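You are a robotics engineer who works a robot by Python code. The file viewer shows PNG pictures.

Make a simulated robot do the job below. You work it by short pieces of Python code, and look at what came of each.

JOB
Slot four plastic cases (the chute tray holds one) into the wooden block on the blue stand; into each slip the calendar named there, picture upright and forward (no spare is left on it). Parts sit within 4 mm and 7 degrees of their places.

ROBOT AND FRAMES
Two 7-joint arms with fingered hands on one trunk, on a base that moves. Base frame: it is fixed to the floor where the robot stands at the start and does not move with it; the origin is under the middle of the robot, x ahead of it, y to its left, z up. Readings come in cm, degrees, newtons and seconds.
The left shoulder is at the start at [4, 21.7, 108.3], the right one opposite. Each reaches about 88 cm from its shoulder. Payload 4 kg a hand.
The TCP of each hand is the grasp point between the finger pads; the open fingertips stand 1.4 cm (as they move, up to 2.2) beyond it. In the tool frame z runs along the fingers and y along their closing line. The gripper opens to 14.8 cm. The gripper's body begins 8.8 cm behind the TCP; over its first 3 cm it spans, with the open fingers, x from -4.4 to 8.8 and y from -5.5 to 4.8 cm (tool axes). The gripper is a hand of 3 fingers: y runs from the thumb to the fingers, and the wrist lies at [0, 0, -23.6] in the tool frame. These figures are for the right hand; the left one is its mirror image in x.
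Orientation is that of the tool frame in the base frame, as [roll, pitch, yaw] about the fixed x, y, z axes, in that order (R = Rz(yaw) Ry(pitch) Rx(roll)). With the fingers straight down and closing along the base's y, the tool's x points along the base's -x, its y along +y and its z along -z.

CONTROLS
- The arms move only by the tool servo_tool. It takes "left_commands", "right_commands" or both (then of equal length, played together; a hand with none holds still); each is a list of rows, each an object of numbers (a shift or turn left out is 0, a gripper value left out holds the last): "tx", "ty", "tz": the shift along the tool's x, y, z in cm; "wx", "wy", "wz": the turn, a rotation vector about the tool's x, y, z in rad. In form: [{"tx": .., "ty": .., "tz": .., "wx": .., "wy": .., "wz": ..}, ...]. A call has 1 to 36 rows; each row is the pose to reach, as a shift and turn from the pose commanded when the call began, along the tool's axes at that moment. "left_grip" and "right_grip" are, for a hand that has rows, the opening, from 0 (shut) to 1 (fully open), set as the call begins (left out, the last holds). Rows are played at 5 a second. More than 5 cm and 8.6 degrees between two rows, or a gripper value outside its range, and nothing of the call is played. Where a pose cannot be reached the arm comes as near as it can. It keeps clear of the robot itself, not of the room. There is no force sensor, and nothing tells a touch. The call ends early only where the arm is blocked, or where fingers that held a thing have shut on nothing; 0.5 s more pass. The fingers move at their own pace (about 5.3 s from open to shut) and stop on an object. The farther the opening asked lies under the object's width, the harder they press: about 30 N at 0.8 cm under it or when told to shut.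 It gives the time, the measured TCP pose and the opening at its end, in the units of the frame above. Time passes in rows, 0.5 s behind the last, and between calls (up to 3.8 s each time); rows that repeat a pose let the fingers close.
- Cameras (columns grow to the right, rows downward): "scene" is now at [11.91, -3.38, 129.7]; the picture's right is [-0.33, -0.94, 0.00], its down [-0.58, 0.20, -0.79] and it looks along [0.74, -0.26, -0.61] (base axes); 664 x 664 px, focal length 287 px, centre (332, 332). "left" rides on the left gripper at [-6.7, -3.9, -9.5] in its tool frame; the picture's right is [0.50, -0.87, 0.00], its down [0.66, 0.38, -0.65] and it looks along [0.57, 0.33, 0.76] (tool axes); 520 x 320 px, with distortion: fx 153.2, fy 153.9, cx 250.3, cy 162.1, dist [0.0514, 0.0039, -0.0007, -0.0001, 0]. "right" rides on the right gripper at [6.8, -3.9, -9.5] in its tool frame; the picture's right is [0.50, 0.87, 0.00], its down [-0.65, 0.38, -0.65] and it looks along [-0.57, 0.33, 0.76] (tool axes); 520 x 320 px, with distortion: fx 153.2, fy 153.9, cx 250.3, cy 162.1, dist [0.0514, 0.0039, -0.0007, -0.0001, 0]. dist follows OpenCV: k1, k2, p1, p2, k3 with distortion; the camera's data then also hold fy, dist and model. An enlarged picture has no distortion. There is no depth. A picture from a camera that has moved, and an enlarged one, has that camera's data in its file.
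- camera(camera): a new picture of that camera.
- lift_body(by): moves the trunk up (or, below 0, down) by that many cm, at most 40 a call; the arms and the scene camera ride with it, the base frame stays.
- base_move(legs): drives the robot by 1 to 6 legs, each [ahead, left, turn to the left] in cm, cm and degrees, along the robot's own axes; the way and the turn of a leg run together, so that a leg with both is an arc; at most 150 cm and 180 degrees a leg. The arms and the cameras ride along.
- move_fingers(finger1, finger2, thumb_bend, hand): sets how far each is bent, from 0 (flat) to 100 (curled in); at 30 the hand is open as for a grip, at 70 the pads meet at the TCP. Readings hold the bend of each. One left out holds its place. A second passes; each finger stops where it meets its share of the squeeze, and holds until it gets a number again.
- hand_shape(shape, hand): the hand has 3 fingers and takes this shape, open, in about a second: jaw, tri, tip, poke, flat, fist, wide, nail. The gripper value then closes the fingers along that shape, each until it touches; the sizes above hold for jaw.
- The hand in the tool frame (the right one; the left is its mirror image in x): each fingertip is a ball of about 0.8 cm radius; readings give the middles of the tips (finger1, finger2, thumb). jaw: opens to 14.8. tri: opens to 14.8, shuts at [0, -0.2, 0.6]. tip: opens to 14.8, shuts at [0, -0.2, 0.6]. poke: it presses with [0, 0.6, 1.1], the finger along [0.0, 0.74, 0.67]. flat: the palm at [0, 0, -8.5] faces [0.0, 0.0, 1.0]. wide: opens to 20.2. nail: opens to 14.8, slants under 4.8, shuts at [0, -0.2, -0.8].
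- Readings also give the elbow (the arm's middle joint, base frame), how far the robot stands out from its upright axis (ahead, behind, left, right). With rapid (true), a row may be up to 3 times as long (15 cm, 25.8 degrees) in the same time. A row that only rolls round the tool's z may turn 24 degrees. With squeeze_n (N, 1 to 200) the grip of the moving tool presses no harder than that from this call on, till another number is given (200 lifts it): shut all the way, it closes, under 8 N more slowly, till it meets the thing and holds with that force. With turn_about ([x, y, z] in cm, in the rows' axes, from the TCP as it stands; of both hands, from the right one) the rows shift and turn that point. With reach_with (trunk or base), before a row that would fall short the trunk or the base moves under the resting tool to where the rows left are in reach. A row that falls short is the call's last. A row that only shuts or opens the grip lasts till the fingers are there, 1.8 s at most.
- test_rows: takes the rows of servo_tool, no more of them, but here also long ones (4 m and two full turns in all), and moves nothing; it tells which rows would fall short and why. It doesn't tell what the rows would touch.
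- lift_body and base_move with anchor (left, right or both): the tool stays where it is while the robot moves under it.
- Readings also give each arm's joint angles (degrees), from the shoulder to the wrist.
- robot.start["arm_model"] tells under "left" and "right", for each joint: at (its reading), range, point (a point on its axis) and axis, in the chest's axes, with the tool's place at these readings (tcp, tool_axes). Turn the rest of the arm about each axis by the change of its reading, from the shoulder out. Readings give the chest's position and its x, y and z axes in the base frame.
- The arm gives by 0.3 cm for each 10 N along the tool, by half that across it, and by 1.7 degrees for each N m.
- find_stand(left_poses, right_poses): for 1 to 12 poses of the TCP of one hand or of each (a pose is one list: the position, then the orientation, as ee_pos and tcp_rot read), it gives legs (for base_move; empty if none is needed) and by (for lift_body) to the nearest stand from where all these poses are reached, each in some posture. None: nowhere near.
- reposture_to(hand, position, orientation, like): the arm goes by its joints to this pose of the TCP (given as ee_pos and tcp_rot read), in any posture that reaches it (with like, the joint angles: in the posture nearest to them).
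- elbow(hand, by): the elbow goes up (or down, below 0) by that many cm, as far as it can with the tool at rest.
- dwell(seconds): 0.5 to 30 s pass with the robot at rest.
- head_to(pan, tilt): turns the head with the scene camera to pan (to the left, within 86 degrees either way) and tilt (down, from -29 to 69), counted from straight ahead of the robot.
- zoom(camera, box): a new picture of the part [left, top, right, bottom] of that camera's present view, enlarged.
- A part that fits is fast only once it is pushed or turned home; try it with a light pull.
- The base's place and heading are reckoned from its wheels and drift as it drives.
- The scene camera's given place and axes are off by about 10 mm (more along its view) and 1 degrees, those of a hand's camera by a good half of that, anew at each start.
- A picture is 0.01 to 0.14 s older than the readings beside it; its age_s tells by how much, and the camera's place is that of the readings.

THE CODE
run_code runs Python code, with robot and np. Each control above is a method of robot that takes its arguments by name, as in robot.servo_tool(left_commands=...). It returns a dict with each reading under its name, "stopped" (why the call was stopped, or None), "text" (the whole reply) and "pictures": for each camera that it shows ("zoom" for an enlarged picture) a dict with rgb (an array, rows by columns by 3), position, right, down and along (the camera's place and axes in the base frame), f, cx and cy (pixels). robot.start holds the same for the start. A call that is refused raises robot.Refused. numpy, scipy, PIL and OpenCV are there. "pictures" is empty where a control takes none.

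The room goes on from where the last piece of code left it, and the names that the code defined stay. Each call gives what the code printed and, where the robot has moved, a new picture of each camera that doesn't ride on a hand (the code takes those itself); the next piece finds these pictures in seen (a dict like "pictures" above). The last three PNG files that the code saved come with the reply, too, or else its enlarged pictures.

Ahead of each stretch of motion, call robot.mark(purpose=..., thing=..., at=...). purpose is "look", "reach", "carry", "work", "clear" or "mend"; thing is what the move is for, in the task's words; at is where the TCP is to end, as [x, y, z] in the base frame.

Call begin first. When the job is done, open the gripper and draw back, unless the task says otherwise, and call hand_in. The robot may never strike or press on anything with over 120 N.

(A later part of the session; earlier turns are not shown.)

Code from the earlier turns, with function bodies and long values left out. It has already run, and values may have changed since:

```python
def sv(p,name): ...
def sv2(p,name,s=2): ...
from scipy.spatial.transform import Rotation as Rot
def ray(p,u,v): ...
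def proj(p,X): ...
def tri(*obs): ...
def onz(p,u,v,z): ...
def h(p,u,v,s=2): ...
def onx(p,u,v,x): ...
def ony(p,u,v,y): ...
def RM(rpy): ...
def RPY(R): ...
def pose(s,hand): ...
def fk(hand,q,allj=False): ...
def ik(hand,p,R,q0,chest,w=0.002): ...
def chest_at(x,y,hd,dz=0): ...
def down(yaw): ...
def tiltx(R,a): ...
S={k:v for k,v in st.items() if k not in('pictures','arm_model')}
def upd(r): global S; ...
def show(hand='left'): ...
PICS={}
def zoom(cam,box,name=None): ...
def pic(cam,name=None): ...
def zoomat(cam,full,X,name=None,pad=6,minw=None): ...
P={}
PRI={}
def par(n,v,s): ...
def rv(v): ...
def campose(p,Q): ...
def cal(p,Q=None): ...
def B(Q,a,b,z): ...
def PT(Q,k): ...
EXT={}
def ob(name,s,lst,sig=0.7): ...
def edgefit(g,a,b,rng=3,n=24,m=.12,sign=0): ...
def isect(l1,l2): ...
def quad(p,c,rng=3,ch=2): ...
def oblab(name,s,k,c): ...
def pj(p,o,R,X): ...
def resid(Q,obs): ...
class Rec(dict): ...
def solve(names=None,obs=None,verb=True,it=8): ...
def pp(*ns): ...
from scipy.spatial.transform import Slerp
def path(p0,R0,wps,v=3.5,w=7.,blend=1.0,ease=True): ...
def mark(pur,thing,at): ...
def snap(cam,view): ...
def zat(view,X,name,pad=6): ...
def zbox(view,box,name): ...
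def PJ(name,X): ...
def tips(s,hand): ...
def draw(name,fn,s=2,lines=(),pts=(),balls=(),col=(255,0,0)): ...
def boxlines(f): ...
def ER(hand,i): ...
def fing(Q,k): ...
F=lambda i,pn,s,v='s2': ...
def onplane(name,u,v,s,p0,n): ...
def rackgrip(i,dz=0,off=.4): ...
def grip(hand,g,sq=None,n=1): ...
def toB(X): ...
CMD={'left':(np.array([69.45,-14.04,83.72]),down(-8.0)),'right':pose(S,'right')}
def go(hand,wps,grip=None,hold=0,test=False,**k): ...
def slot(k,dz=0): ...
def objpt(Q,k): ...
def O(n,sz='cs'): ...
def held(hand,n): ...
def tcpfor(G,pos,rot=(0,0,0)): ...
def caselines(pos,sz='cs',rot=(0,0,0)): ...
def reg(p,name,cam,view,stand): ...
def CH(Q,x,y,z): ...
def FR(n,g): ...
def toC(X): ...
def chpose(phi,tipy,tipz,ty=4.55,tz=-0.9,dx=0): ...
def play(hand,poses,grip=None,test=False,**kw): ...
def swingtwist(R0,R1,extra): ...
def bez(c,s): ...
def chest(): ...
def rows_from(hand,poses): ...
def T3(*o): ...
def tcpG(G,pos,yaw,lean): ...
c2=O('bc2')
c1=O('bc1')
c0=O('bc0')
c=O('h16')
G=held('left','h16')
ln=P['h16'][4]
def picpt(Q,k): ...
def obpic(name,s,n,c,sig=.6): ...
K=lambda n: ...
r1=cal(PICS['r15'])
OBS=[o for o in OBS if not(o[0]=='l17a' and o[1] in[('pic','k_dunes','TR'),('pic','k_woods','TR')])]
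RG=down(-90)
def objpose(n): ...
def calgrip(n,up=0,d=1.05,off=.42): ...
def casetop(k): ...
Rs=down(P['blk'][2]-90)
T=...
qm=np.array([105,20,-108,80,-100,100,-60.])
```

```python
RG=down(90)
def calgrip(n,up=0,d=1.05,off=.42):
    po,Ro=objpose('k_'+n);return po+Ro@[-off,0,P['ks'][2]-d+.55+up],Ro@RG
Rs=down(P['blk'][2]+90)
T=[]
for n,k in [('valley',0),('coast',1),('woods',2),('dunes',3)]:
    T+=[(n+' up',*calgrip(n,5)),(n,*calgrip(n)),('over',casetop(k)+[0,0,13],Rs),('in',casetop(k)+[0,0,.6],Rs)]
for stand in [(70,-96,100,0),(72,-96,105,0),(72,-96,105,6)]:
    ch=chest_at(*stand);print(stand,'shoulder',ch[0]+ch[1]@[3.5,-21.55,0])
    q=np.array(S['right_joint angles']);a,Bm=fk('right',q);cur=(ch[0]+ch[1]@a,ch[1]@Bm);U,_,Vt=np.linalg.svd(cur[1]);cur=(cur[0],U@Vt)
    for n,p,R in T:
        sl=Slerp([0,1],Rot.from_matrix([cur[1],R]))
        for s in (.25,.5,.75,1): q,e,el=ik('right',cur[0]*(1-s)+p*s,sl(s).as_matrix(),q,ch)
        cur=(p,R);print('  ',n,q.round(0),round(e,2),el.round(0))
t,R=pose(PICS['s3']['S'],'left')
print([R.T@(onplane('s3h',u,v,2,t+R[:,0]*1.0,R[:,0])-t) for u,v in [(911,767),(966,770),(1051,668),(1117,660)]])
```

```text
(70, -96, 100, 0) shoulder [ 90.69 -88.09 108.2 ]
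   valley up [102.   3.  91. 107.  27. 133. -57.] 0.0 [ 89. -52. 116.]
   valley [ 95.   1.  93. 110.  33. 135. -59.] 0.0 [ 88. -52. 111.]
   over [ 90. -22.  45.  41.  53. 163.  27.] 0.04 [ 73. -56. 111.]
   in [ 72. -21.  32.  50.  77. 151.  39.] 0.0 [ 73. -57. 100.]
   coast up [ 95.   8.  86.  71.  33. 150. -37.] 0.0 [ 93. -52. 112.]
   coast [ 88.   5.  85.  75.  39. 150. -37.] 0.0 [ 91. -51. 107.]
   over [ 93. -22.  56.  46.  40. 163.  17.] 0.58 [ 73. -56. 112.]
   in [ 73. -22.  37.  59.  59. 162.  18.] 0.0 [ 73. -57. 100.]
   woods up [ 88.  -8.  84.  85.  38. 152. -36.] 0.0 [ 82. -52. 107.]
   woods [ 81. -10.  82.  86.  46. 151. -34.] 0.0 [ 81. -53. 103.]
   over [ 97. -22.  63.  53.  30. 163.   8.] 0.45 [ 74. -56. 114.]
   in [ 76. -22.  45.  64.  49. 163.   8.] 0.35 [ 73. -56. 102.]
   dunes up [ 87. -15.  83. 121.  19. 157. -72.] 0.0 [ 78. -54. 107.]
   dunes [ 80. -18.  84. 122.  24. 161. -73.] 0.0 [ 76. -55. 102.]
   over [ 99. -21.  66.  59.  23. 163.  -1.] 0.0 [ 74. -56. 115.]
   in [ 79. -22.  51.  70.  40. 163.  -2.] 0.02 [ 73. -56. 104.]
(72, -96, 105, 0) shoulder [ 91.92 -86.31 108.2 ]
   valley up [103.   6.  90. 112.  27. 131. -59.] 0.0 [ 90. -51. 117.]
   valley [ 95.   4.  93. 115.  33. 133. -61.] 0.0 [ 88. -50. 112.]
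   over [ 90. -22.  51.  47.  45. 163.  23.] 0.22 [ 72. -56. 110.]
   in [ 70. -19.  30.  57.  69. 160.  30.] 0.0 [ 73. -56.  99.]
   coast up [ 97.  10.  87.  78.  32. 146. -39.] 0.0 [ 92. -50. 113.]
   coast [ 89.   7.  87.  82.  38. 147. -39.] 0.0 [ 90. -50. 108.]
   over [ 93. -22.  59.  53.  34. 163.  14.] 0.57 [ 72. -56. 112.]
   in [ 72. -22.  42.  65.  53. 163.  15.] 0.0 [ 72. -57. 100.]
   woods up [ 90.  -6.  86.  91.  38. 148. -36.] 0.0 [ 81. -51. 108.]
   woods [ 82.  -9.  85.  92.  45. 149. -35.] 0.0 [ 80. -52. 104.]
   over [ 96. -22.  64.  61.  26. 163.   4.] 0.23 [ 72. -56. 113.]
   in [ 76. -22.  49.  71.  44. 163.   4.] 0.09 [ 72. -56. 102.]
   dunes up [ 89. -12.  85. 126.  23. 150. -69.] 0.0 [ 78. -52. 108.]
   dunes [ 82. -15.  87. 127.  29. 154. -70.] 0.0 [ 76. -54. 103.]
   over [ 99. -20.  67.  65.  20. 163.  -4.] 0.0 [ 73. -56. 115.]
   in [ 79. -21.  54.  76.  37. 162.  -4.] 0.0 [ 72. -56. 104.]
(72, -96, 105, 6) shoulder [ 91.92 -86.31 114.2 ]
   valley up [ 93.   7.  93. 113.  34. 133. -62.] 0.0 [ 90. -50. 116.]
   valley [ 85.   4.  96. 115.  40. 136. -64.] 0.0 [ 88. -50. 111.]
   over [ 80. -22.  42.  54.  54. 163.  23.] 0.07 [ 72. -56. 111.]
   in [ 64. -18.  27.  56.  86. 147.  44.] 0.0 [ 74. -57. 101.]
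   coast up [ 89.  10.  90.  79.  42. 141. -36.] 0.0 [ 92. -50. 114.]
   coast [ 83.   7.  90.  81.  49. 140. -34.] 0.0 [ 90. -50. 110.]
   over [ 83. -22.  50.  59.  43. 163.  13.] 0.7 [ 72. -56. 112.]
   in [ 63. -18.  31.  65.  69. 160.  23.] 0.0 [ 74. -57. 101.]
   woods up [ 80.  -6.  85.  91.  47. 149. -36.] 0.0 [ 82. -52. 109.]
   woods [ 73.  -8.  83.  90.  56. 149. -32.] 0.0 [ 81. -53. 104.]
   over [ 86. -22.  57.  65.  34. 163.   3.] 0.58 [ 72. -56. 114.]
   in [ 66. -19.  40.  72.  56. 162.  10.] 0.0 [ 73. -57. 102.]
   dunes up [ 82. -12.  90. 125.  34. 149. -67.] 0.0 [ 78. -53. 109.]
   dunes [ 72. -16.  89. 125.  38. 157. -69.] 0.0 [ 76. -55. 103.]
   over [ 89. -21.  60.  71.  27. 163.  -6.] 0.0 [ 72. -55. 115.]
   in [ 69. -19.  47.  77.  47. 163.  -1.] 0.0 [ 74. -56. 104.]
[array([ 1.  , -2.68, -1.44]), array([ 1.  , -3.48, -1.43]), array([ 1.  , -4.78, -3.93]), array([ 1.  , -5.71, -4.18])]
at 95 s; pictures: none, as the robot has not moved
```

```python
RG=down(-90);Rs=down(P['blk'][2]-90)
def calgrip(n,up=0,d=1.05,off=.45):
    po,Ro=objpose('k_'+n);return po+Ro@[off,0,P['ks'][2]-d+.55+up],Ro@RG
FIN=(73,-96,103);bx,by,bh=S['robot x, y, heading']
pw=np.array([50,-47,103.]);Rw=down(-122)
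Rd=rv([0,0,bh-FIN[2]]);park=(Rd@(pw-[FIN[0],FIN[1],0])+[bx,by,0],Rd@Rw);print(park[0],RPY(park[1]))
t,R=pose(S,'left');o,Rcam=campose(PICS['l17'],P);oc=R.T@(o-t);Rcc=R.T@Rcam
print(pj(PICS['l17'],pw+Rw@oc,Rw@Rcc,np.array([casetop(k)+[0,s*7,0] for k in (0,3) for s in (1,-1)])))
p0,R0_=CMD['left']
wps=[(p0+[-1.5,.3,5.5],R0_),park]
rows=go('left',wps,test=True,v=2.5,w=7.5)
ft=np.array([[-9.4,5.5,-1.1],[9.4,5.5,-1.1],[0,-10.8,-1.2]])
print([round((p0+R0_@[r['tx'],r['ty'],r['tz']]+ft@(R0_@Rot.from_rotvec([r['wx'],r['wy'],r['wz']]).as_matrix()).T)[:,2].min(),1) for r in rows])
mark('clear','fourth plastic case',park[0])
grip('left',0.97)
go('left',wps,v=2.5,w=7.5)
snap('scene','s18');zat('s18',[slot(3,12)+[0,8,0],slot(3,12)+[0,-9,0],slot(0,-4)+[-3,9,0]],'s18h')
draw('s18h','a.png',2,lines=caselines(slot(3,-3.55)))
```

```text
[ 77.43 -31.42 103.  ] [180.    0.  -74.4]
[[285.81 196.26]
 [241.56 180.5 ]
 [258.29 233.92]
 [212.97 222.75]]
13 every row is in reach
left fingertips at the last pose, as now bent (base frame): [[71.4, -24.9, 102.9], [75.6, -40.0, 103.1], [85.1, -29.1, 102.6]]
[np.float64(89.6), np.float64(91.3), np.float64(93.5), np.float64(94.8), np.float64(95.7), np.float64(96.6), np.float64(97.6), np.float64(98.8), np.float64(100.0), np.float64(101.2), np.float64(102.6), np.float64(103.6), np.float64(104.1)]
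t 98.2 w 19.5 [9.0, 8.0, 1.0] [[-9.26, 5.37, -0.82], [9.19, 5.23, -1.01], [0.05, -10.66, -1.09]] [84.74, -33.07, 93.13] [-120.2, -0.2, -99.4]
13 rows; at [ 77.47 -31.25 103.12] [179.9, -0.3, -74.1] err [0.04 0.17 0.12] [-0.32  0.01  0.3 ] w 19.55 [[-9.21, 5.27, -1.01], [9.2, 5.33, -0.97], [0.05, -10.66, -1.09]]
at 101 s; pictures: scene, a.png
```

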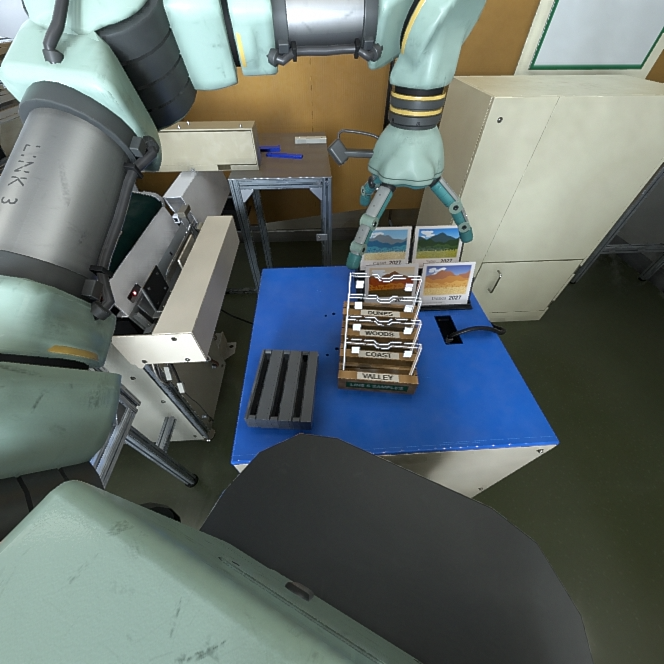

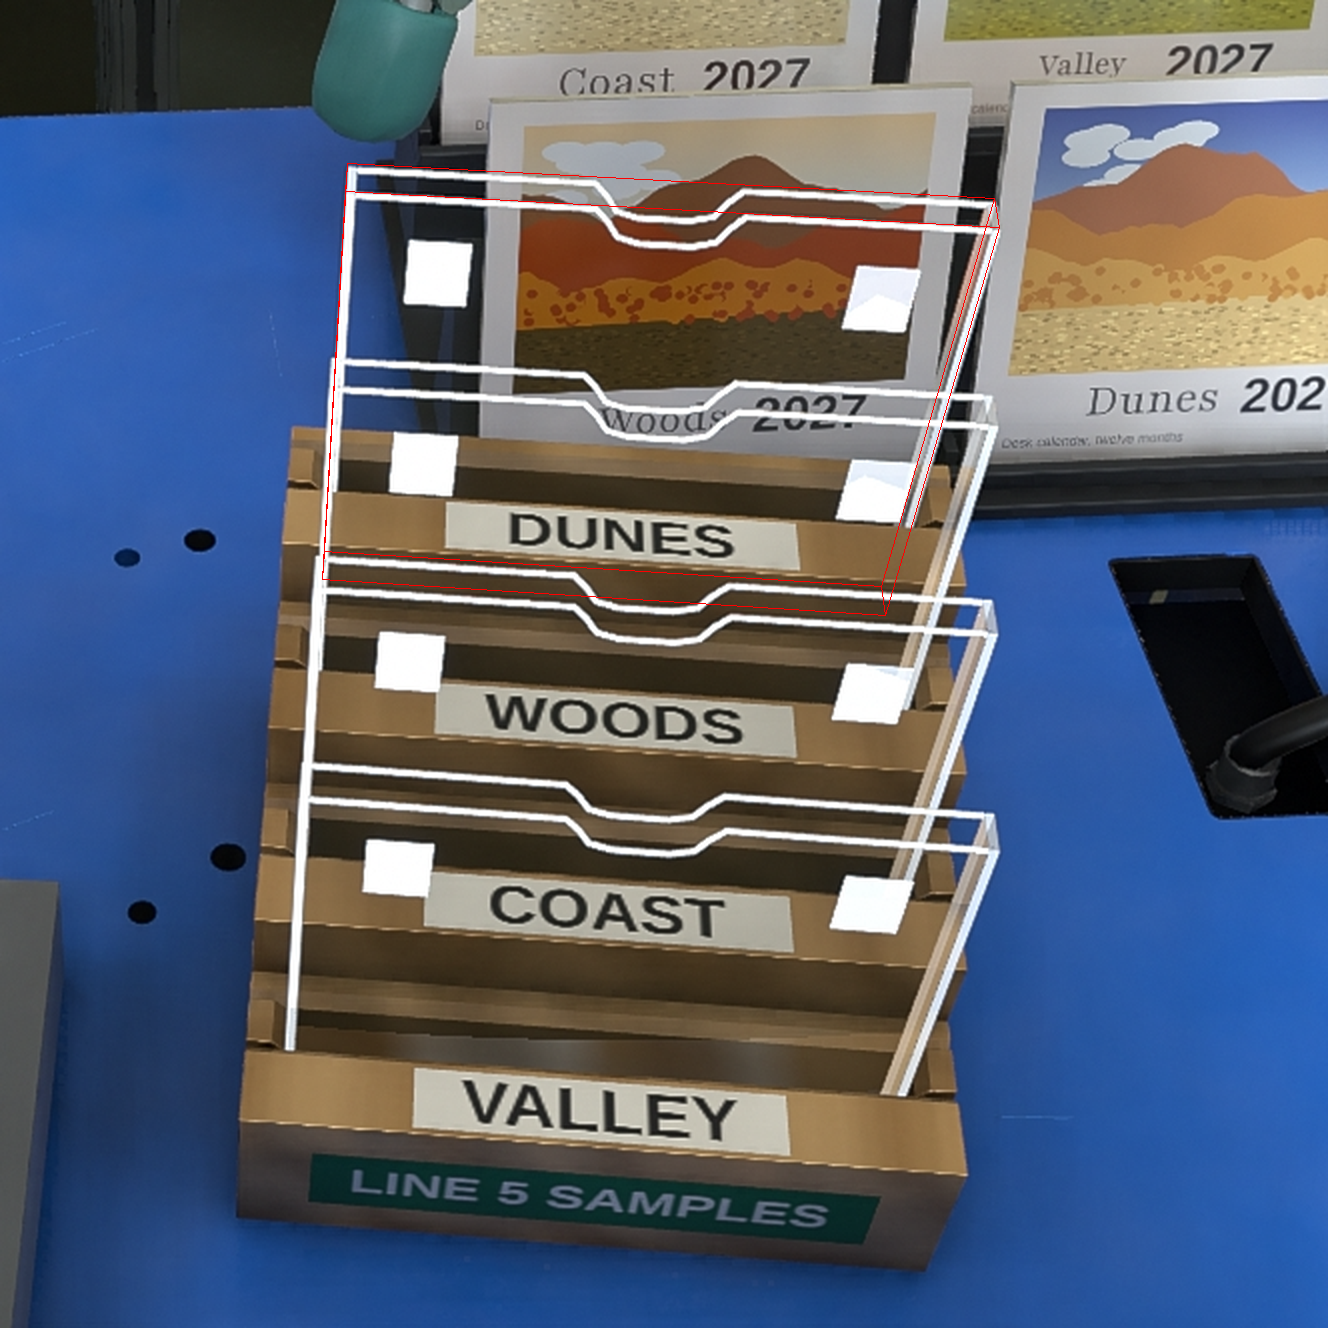

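```python
c3=O('bc3')
ob('s18h',2,[(c3(1,1,1),349,167),(c3(1,-1,1),994,201),(c3(-1,-1,1),1000,230),(c2(1,1,1),332,358),(c2(1,-1,1),991,396),(c2(-1,-1,1),997,427),(c1(1,1,1),315,556),(c1(1,-1,1),991,600),(c1(-1,-1,1),998,633),(c0(1,1,1),301,762),(c0(1,-1,1),994,814),(c0(-1,-1,1),1000,850),(('back',1),292,426),(('step',0,1),238,1118),(('step',0,-1),968,1174),(('bot',0,1),236,1216),(('bot',0,-1),925,1271)])
oblab('s18h',2,0,[415,1068,785,1095,790,1155,413,1126])
solve();pp('bc0','bc1','bc2','bc3')
def leg(a,b):
    th=np.radians(b[2]-a[2]);d=rv([0,0,-a[2]-np.degrees(th)/2])[:2,:2]@(np.array(b[:2])-a[:2])/np.sinc(th/2/np.pi);return [round(float(d[0]),1),round(float(d[1]),1),round(float(np.degrees(th)),1)]
A0=S['robot x, y, heading'];A1=(19,-64.4,2);A2=(54,-99.5,86)
legs=[leg(A0,A1),leg(A1,A2)];print(legs)
mark('reach','Dunes calendar',calgrip('dunes')[0])
r=upd(robot.base_move(legs=legs));print(S['robot x, y, heading'],r['stopped'])
r=upd(robot.head_to(pan=-24,tilt=40))
STAND=2;par('stand2',[0,0,0],[3,3,3])
snap('scene','s19');zat('s19',[B(P,0,8,0),B(P,17,8,20),B(P,0,-8,0),B(P,17,-8,0)],'s19h',10)
draw('s19h','a.png',2,lines=caselines(slot(3,-3.55))+caselines(slot(0,-3.55)))
```

```text
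rms 0.89 n 487
  out ('l15cal', ('pic', 'k_dunes', 'BR')) [-2.83  2.27]
  out ('s2ch', ('ch', -1, -1, 0)) [-2.48  2.17]
  out ('l15a', ('o', 'h15', 'cs', -1, 1, 0)) [-1.49 -2.85]
bc0 [ 2.7   0.08  0.82  0.    0.   -0.33] +- [0.12 0.03 0.06 0.1  0.57 0.14]
bc1 [ 6.88  0.09  2.77  0.01  0.28 -0.02] +- [0.11 0.02 0.03 0.1  0.54 0.14]
bc2 [11.15  0.04  4.76  0.    0.06  0.21] +- [0.11 0.02 0.03 0.1  0.53 0.17]
bc3 [15.34 -0.03  6.78  0.    0.06  0.14] +- [0.12 0.03 0.07 0.1  0.63 0.26]
[[5.1, -49.9, 31.4], [0.9, -54.3, 84.0]]
[54.83, -99.92, 84.1] None
at 110 s; pictures: scene, a.png
```

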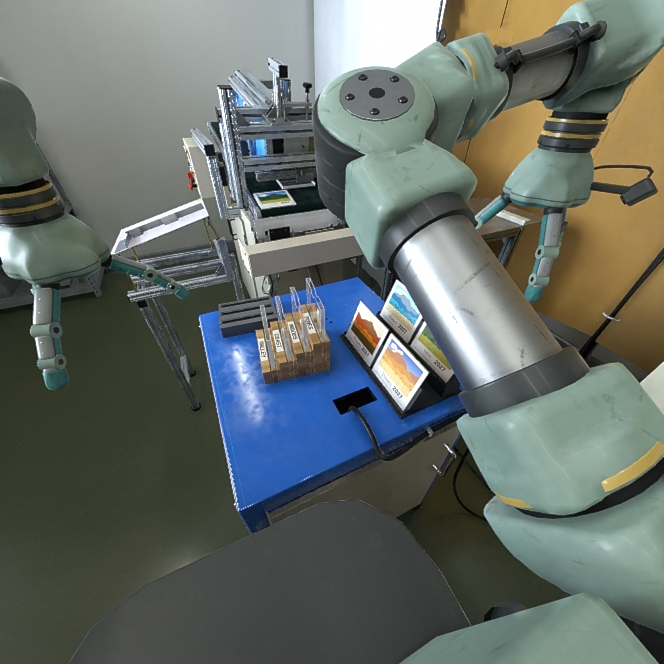

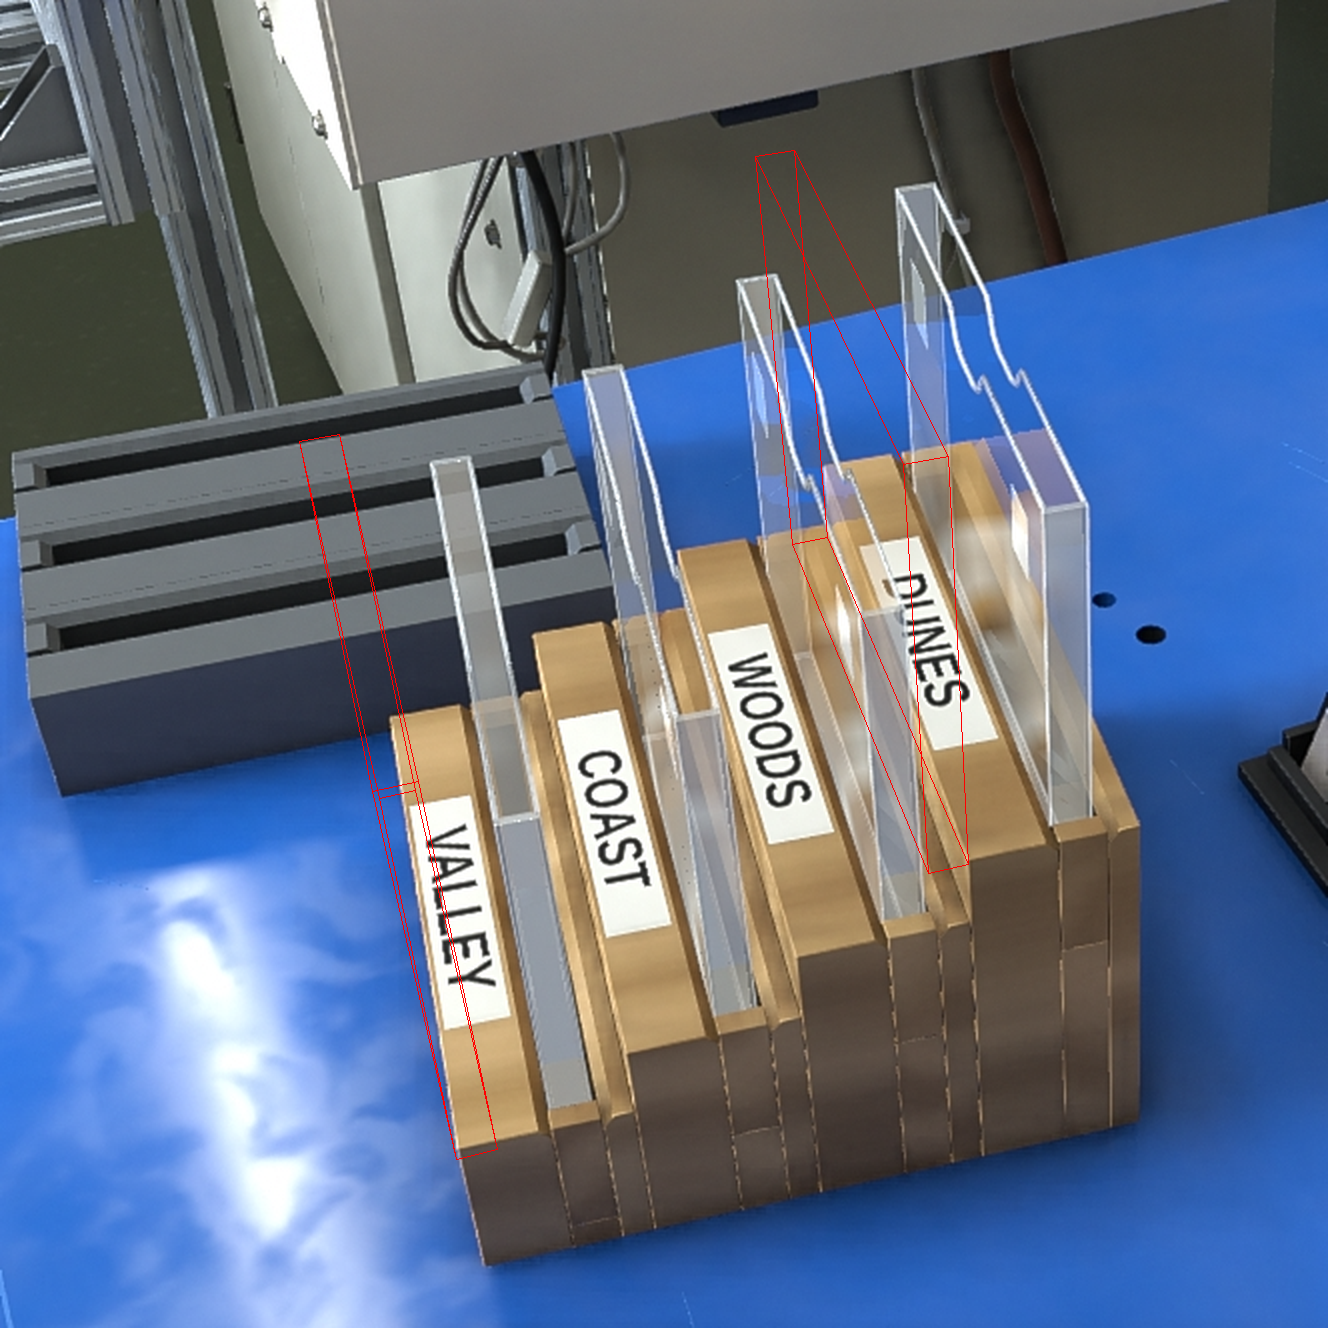

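```python
for k,cq in [(0,[471,796,511,1017,445,1029,410,806]),(1,[617,710,671,925,607,936,558,719]),(2,[768,623,834,832,771,843,709,633])]: oblab('s19h',2,k,cq)
ob('s19h',2,[(('bot',0,-1),484,1266),(('bot',4,-1),1138,1122),(('back',-1),1139,823),(('step',0,1),391,718),(('step',1,1),532,634),(('step',2,1),678,551),(('step',2,-1),798,957),(('step',3,-1),971,862),(('rack',0,0,0),62,796),(('rack',0,1,1),13,451),
 (c0(-1,1,1),430,462),(c0(1,1,1),472,456),(c0(-1,-1,1),494,825),(c0(1,-1,1),541,817),(c1(-1,1,1),582,371),(c1(1,1,1),623,365),(c1(1,-1,1),721,712),(c2(-1,1,1),737,279),(c2(1,1,1),777,273),(c3(-1,1,1),895,188),(c3(1,1,1),936,182),(c3(-1,-1,1),1042,513),(c3(1,-1,1),1088,506)])
solve();pp('stand2','cam_scene','bc0','bc1','bc2','bc3')
def truebase():
    x,y,hd=S['robot x, y, heading'];s=P['stand%d'%STAND];c0_=np.array([78,-32,0.]);p=rv([0,0,s[2]])@(np.array([x,y,0])-c0_)+c0_+[s[0],s[1],0];return (p[0],p[1],hd+s[2])
tb=truebase();print(tb)
s19=cal(PICS['s19']);print([onz(s19,u,v,72.07) for u,v in [(238,511),(460,409),(200,315)]])
print('handle',T3(('s19',453,456,1),('r15st',765,642,3)),T3(('s19',441,475,1),('r15st',765,568,3)),'cable',onz(s19,454,482,0),onz(s19,483,519,0))
print(leg(tb,(73,-96.3,103)))
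```

```text
rms 0.92 n 522
  out ('s19h', ('step', 3, -1)) [-3.39 -2.58]
  out ('l15cal', ('pic', 'k_dunes', 'BR')) [-2.83  2.28]
  out ('l15a', ('o', 'h15', 'cs', -1, 1, 0)) [-1.53 -2.93]
  out ('s2ch', ('ch', -1, -1, 0)) [-2.44  2.2 ]
stand2 [-2.45  2.77  2.34] +- [0.15 0.11 0.12]
cam_scene [ 0.46 -0.01  1.07 -0.37 -0.29 -0.62] +- [0.06 0.06 0.08 0.05 0.06 0.06]
bc0 [ 2.72  0.05  0.73 -0.05  0.36 -0.43] +- [0.11 0.02 0.03 0.08 0.54 0.1 ]
bc1 [ 6.88  0.07  2.76 -0.06  0.39 -0.14] +- [0.11 0.02 0.02 0.08 0.52 0.09]
bc2 [11.14  0.05  4.77  0.01  0.12  0.18] +- [0.11 0.02 0.03 0.08 0.52 0.1 ]
bc3 [15.33 -0.04  6.78  0.    0.08 -0.01] +- [0.12 0.03 0.03 0.08 0.55 0.12]
(np.float64(55.16810093252681), np.float64(-98.03929203834645), np.float64(86.43785140619364))
[array([ 54.14, -63.32,  72.07]), array([104.81, -65.08,  72.07]), array([55.94, -1.29, 72.07])]
handle (array([103.23, -69.65,  59.  ]), [0.05561920816333945, 0.055619208163329194]) (array([103.75, -69.29,  46.82]), [0.06083216134007534, 0.06083216134009974]) cable [131.4 -64.1   0. ] [131.4  -79.59   0.  ]
[0.3, -18.0, 16.6]
at 110 s; pictures: none, as the robot has not moved
```

```python
r=upd(robot.base_move(legs=[leg(tb,(73,-95.7,103))]));print(S['robot x, y, heading'],r['stopped'],truebase())
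# make the present stand the reference frame
s=P['stand2'].copy();c0_=np.array([78,-32.]);Ri=rv([0,0,-s[2]])[:2,:2]
inv=lambda xy:Ri@(np.array(xy)-c0_-s[:2])+c0_
for n,yi in [('blk',2),('rack',2),('rc1',2),('rc2',2),('rc3',2),('ch',5)]+[(n,None) for n in ['led','scrA','scrB','vfar','vfarb','vnear','vnearb','bpn','lipn','lip2','plb','tan']]:
    for arr in (P[n],PRI[n][0]):
        arr[:2]=inv(arr[:2])
        if yi: arr[yi]-=s[2]
for k in (0,1,2):
    n='stand%d'%k;v=np.r_[Ri@(P[n][:2]-s[:2]),P[n][2]-s[2]];P[n]=v.copy();par(n,v,[3,3,3])
STAND=3;par('stand3',[0,0,0],[1e-4]*3)
CMD={'left':pose(S,'left'),'right':pose(S,'right')}
snap('scene','s20');zat('s20',[B(P,0,8,0),B(P,17,8,20),B(P,0,-8,0),B(P,17,-8,0)],'s20h',6)
draw('s20h','a.png',2)
sv2(snap('left','l20'),'b.png');sv2(snap('right','r20'),'c.png')
```

```text
[73.06, -98.55, 100.3] None (np.float64(73.32704258081519), np.float64(-95.92679630721274), np.float64(102.63785140619365))
at 112 s; pictures: scene, a.png, b.png, c.png
```

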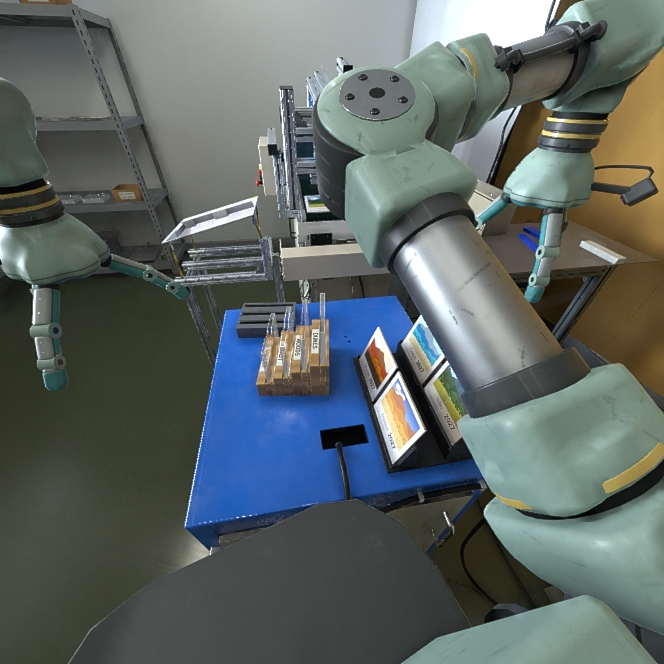

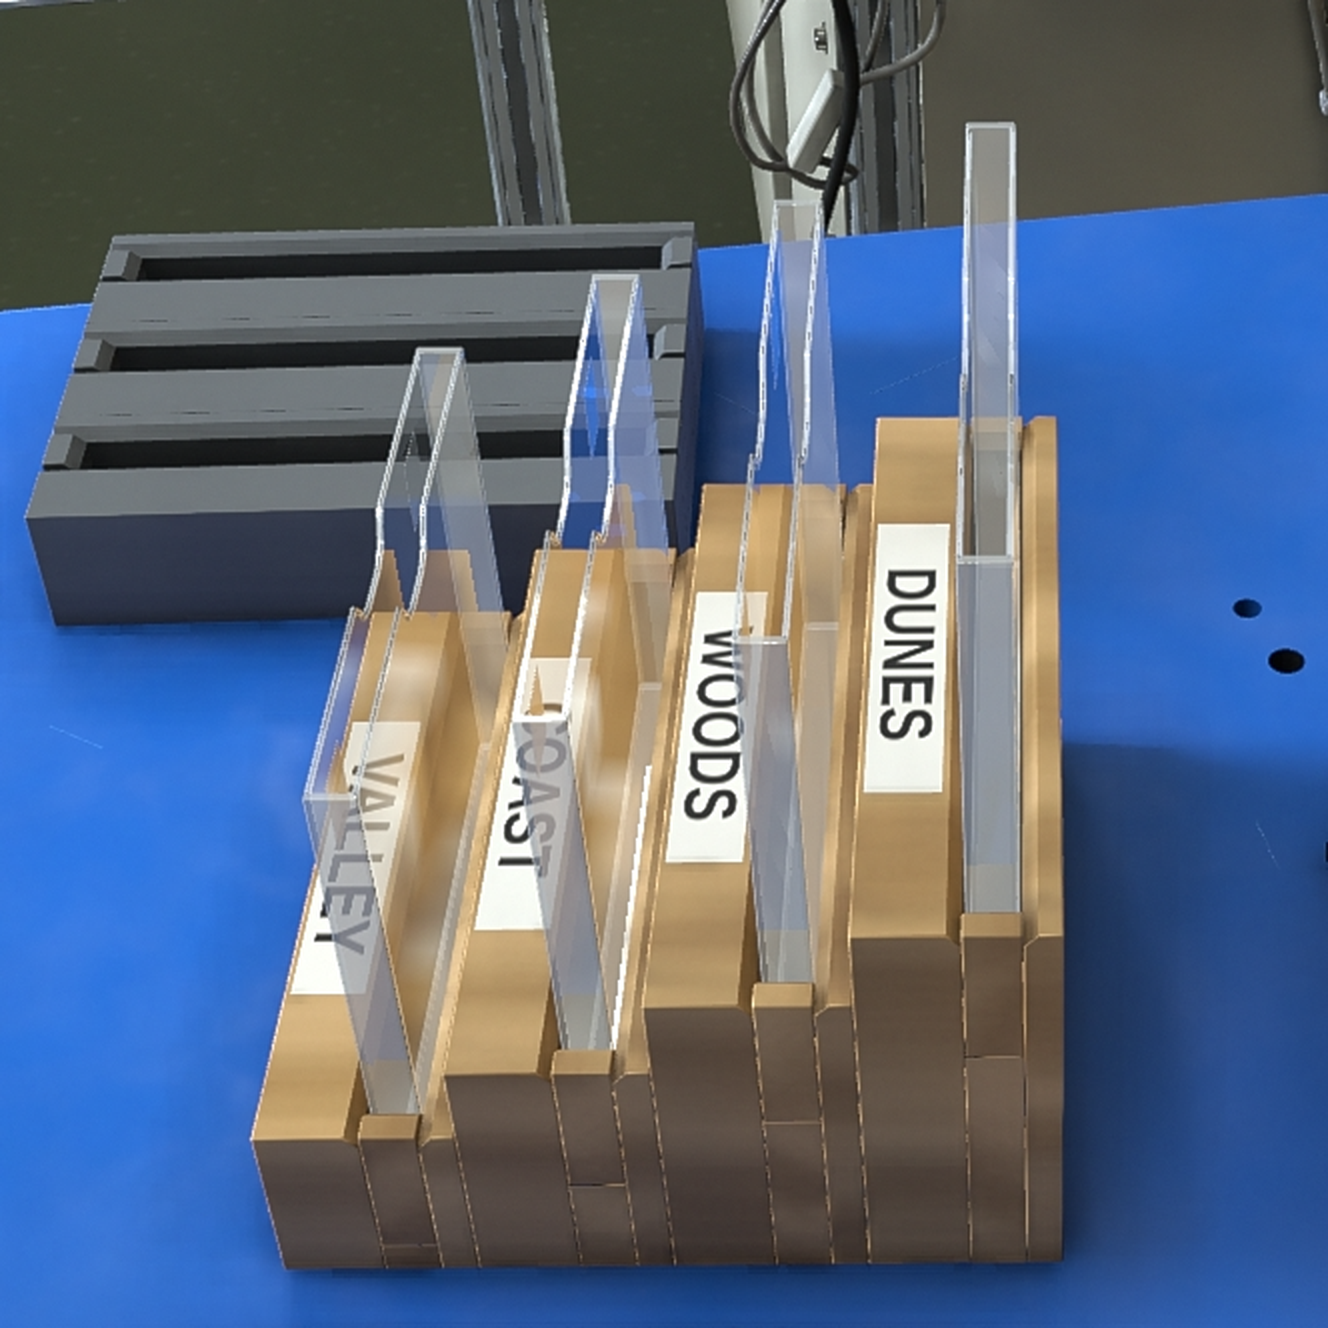

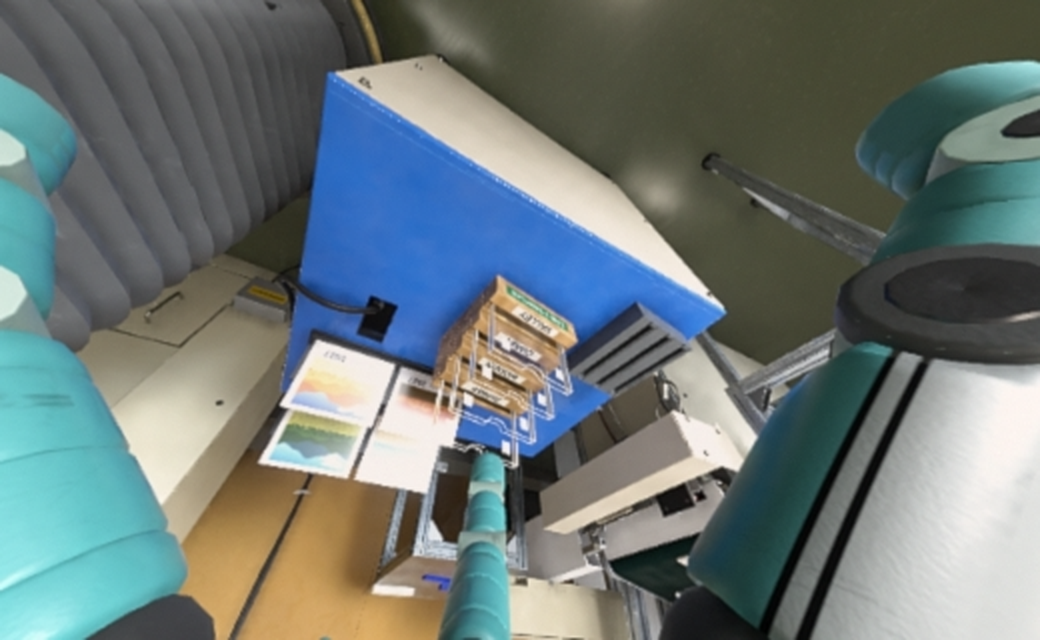

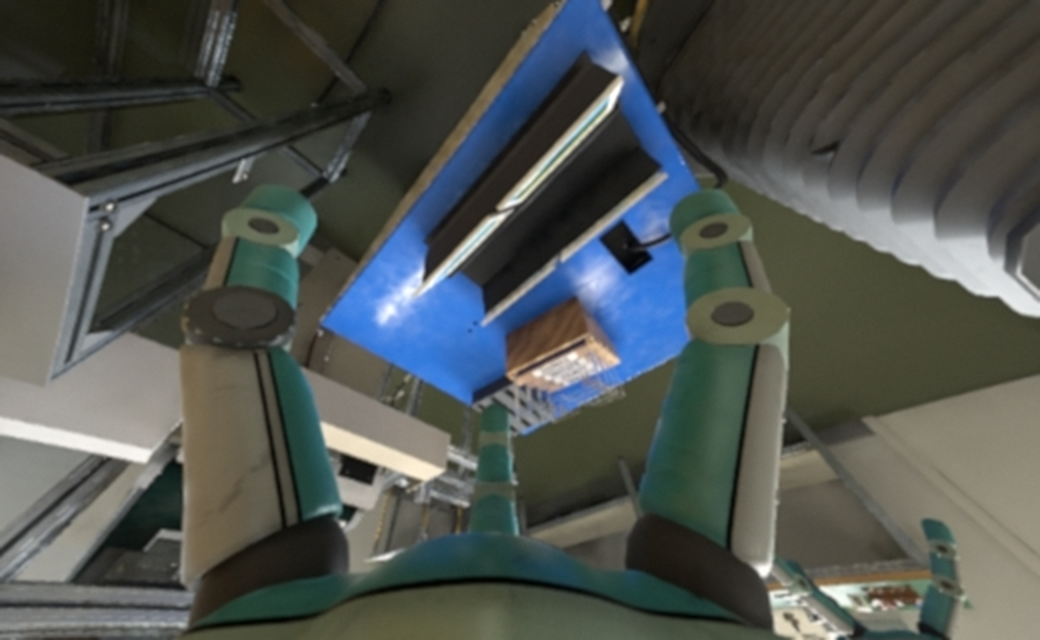

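```python
zbox('l20',[205,135,300,236],'l20a');zbox('r20',[200,25,340,165],'r20a');zbox('r20',[245,145,320,215],'r20b');zbox('s20',[350,315,480,475],'s20c')
draw('l20a','a.png',3);draw('r20a','b.png',3);draw('s20c','c.png',2)
```

```text
at 112 s; pictures: a.png, b.png, c.png
```

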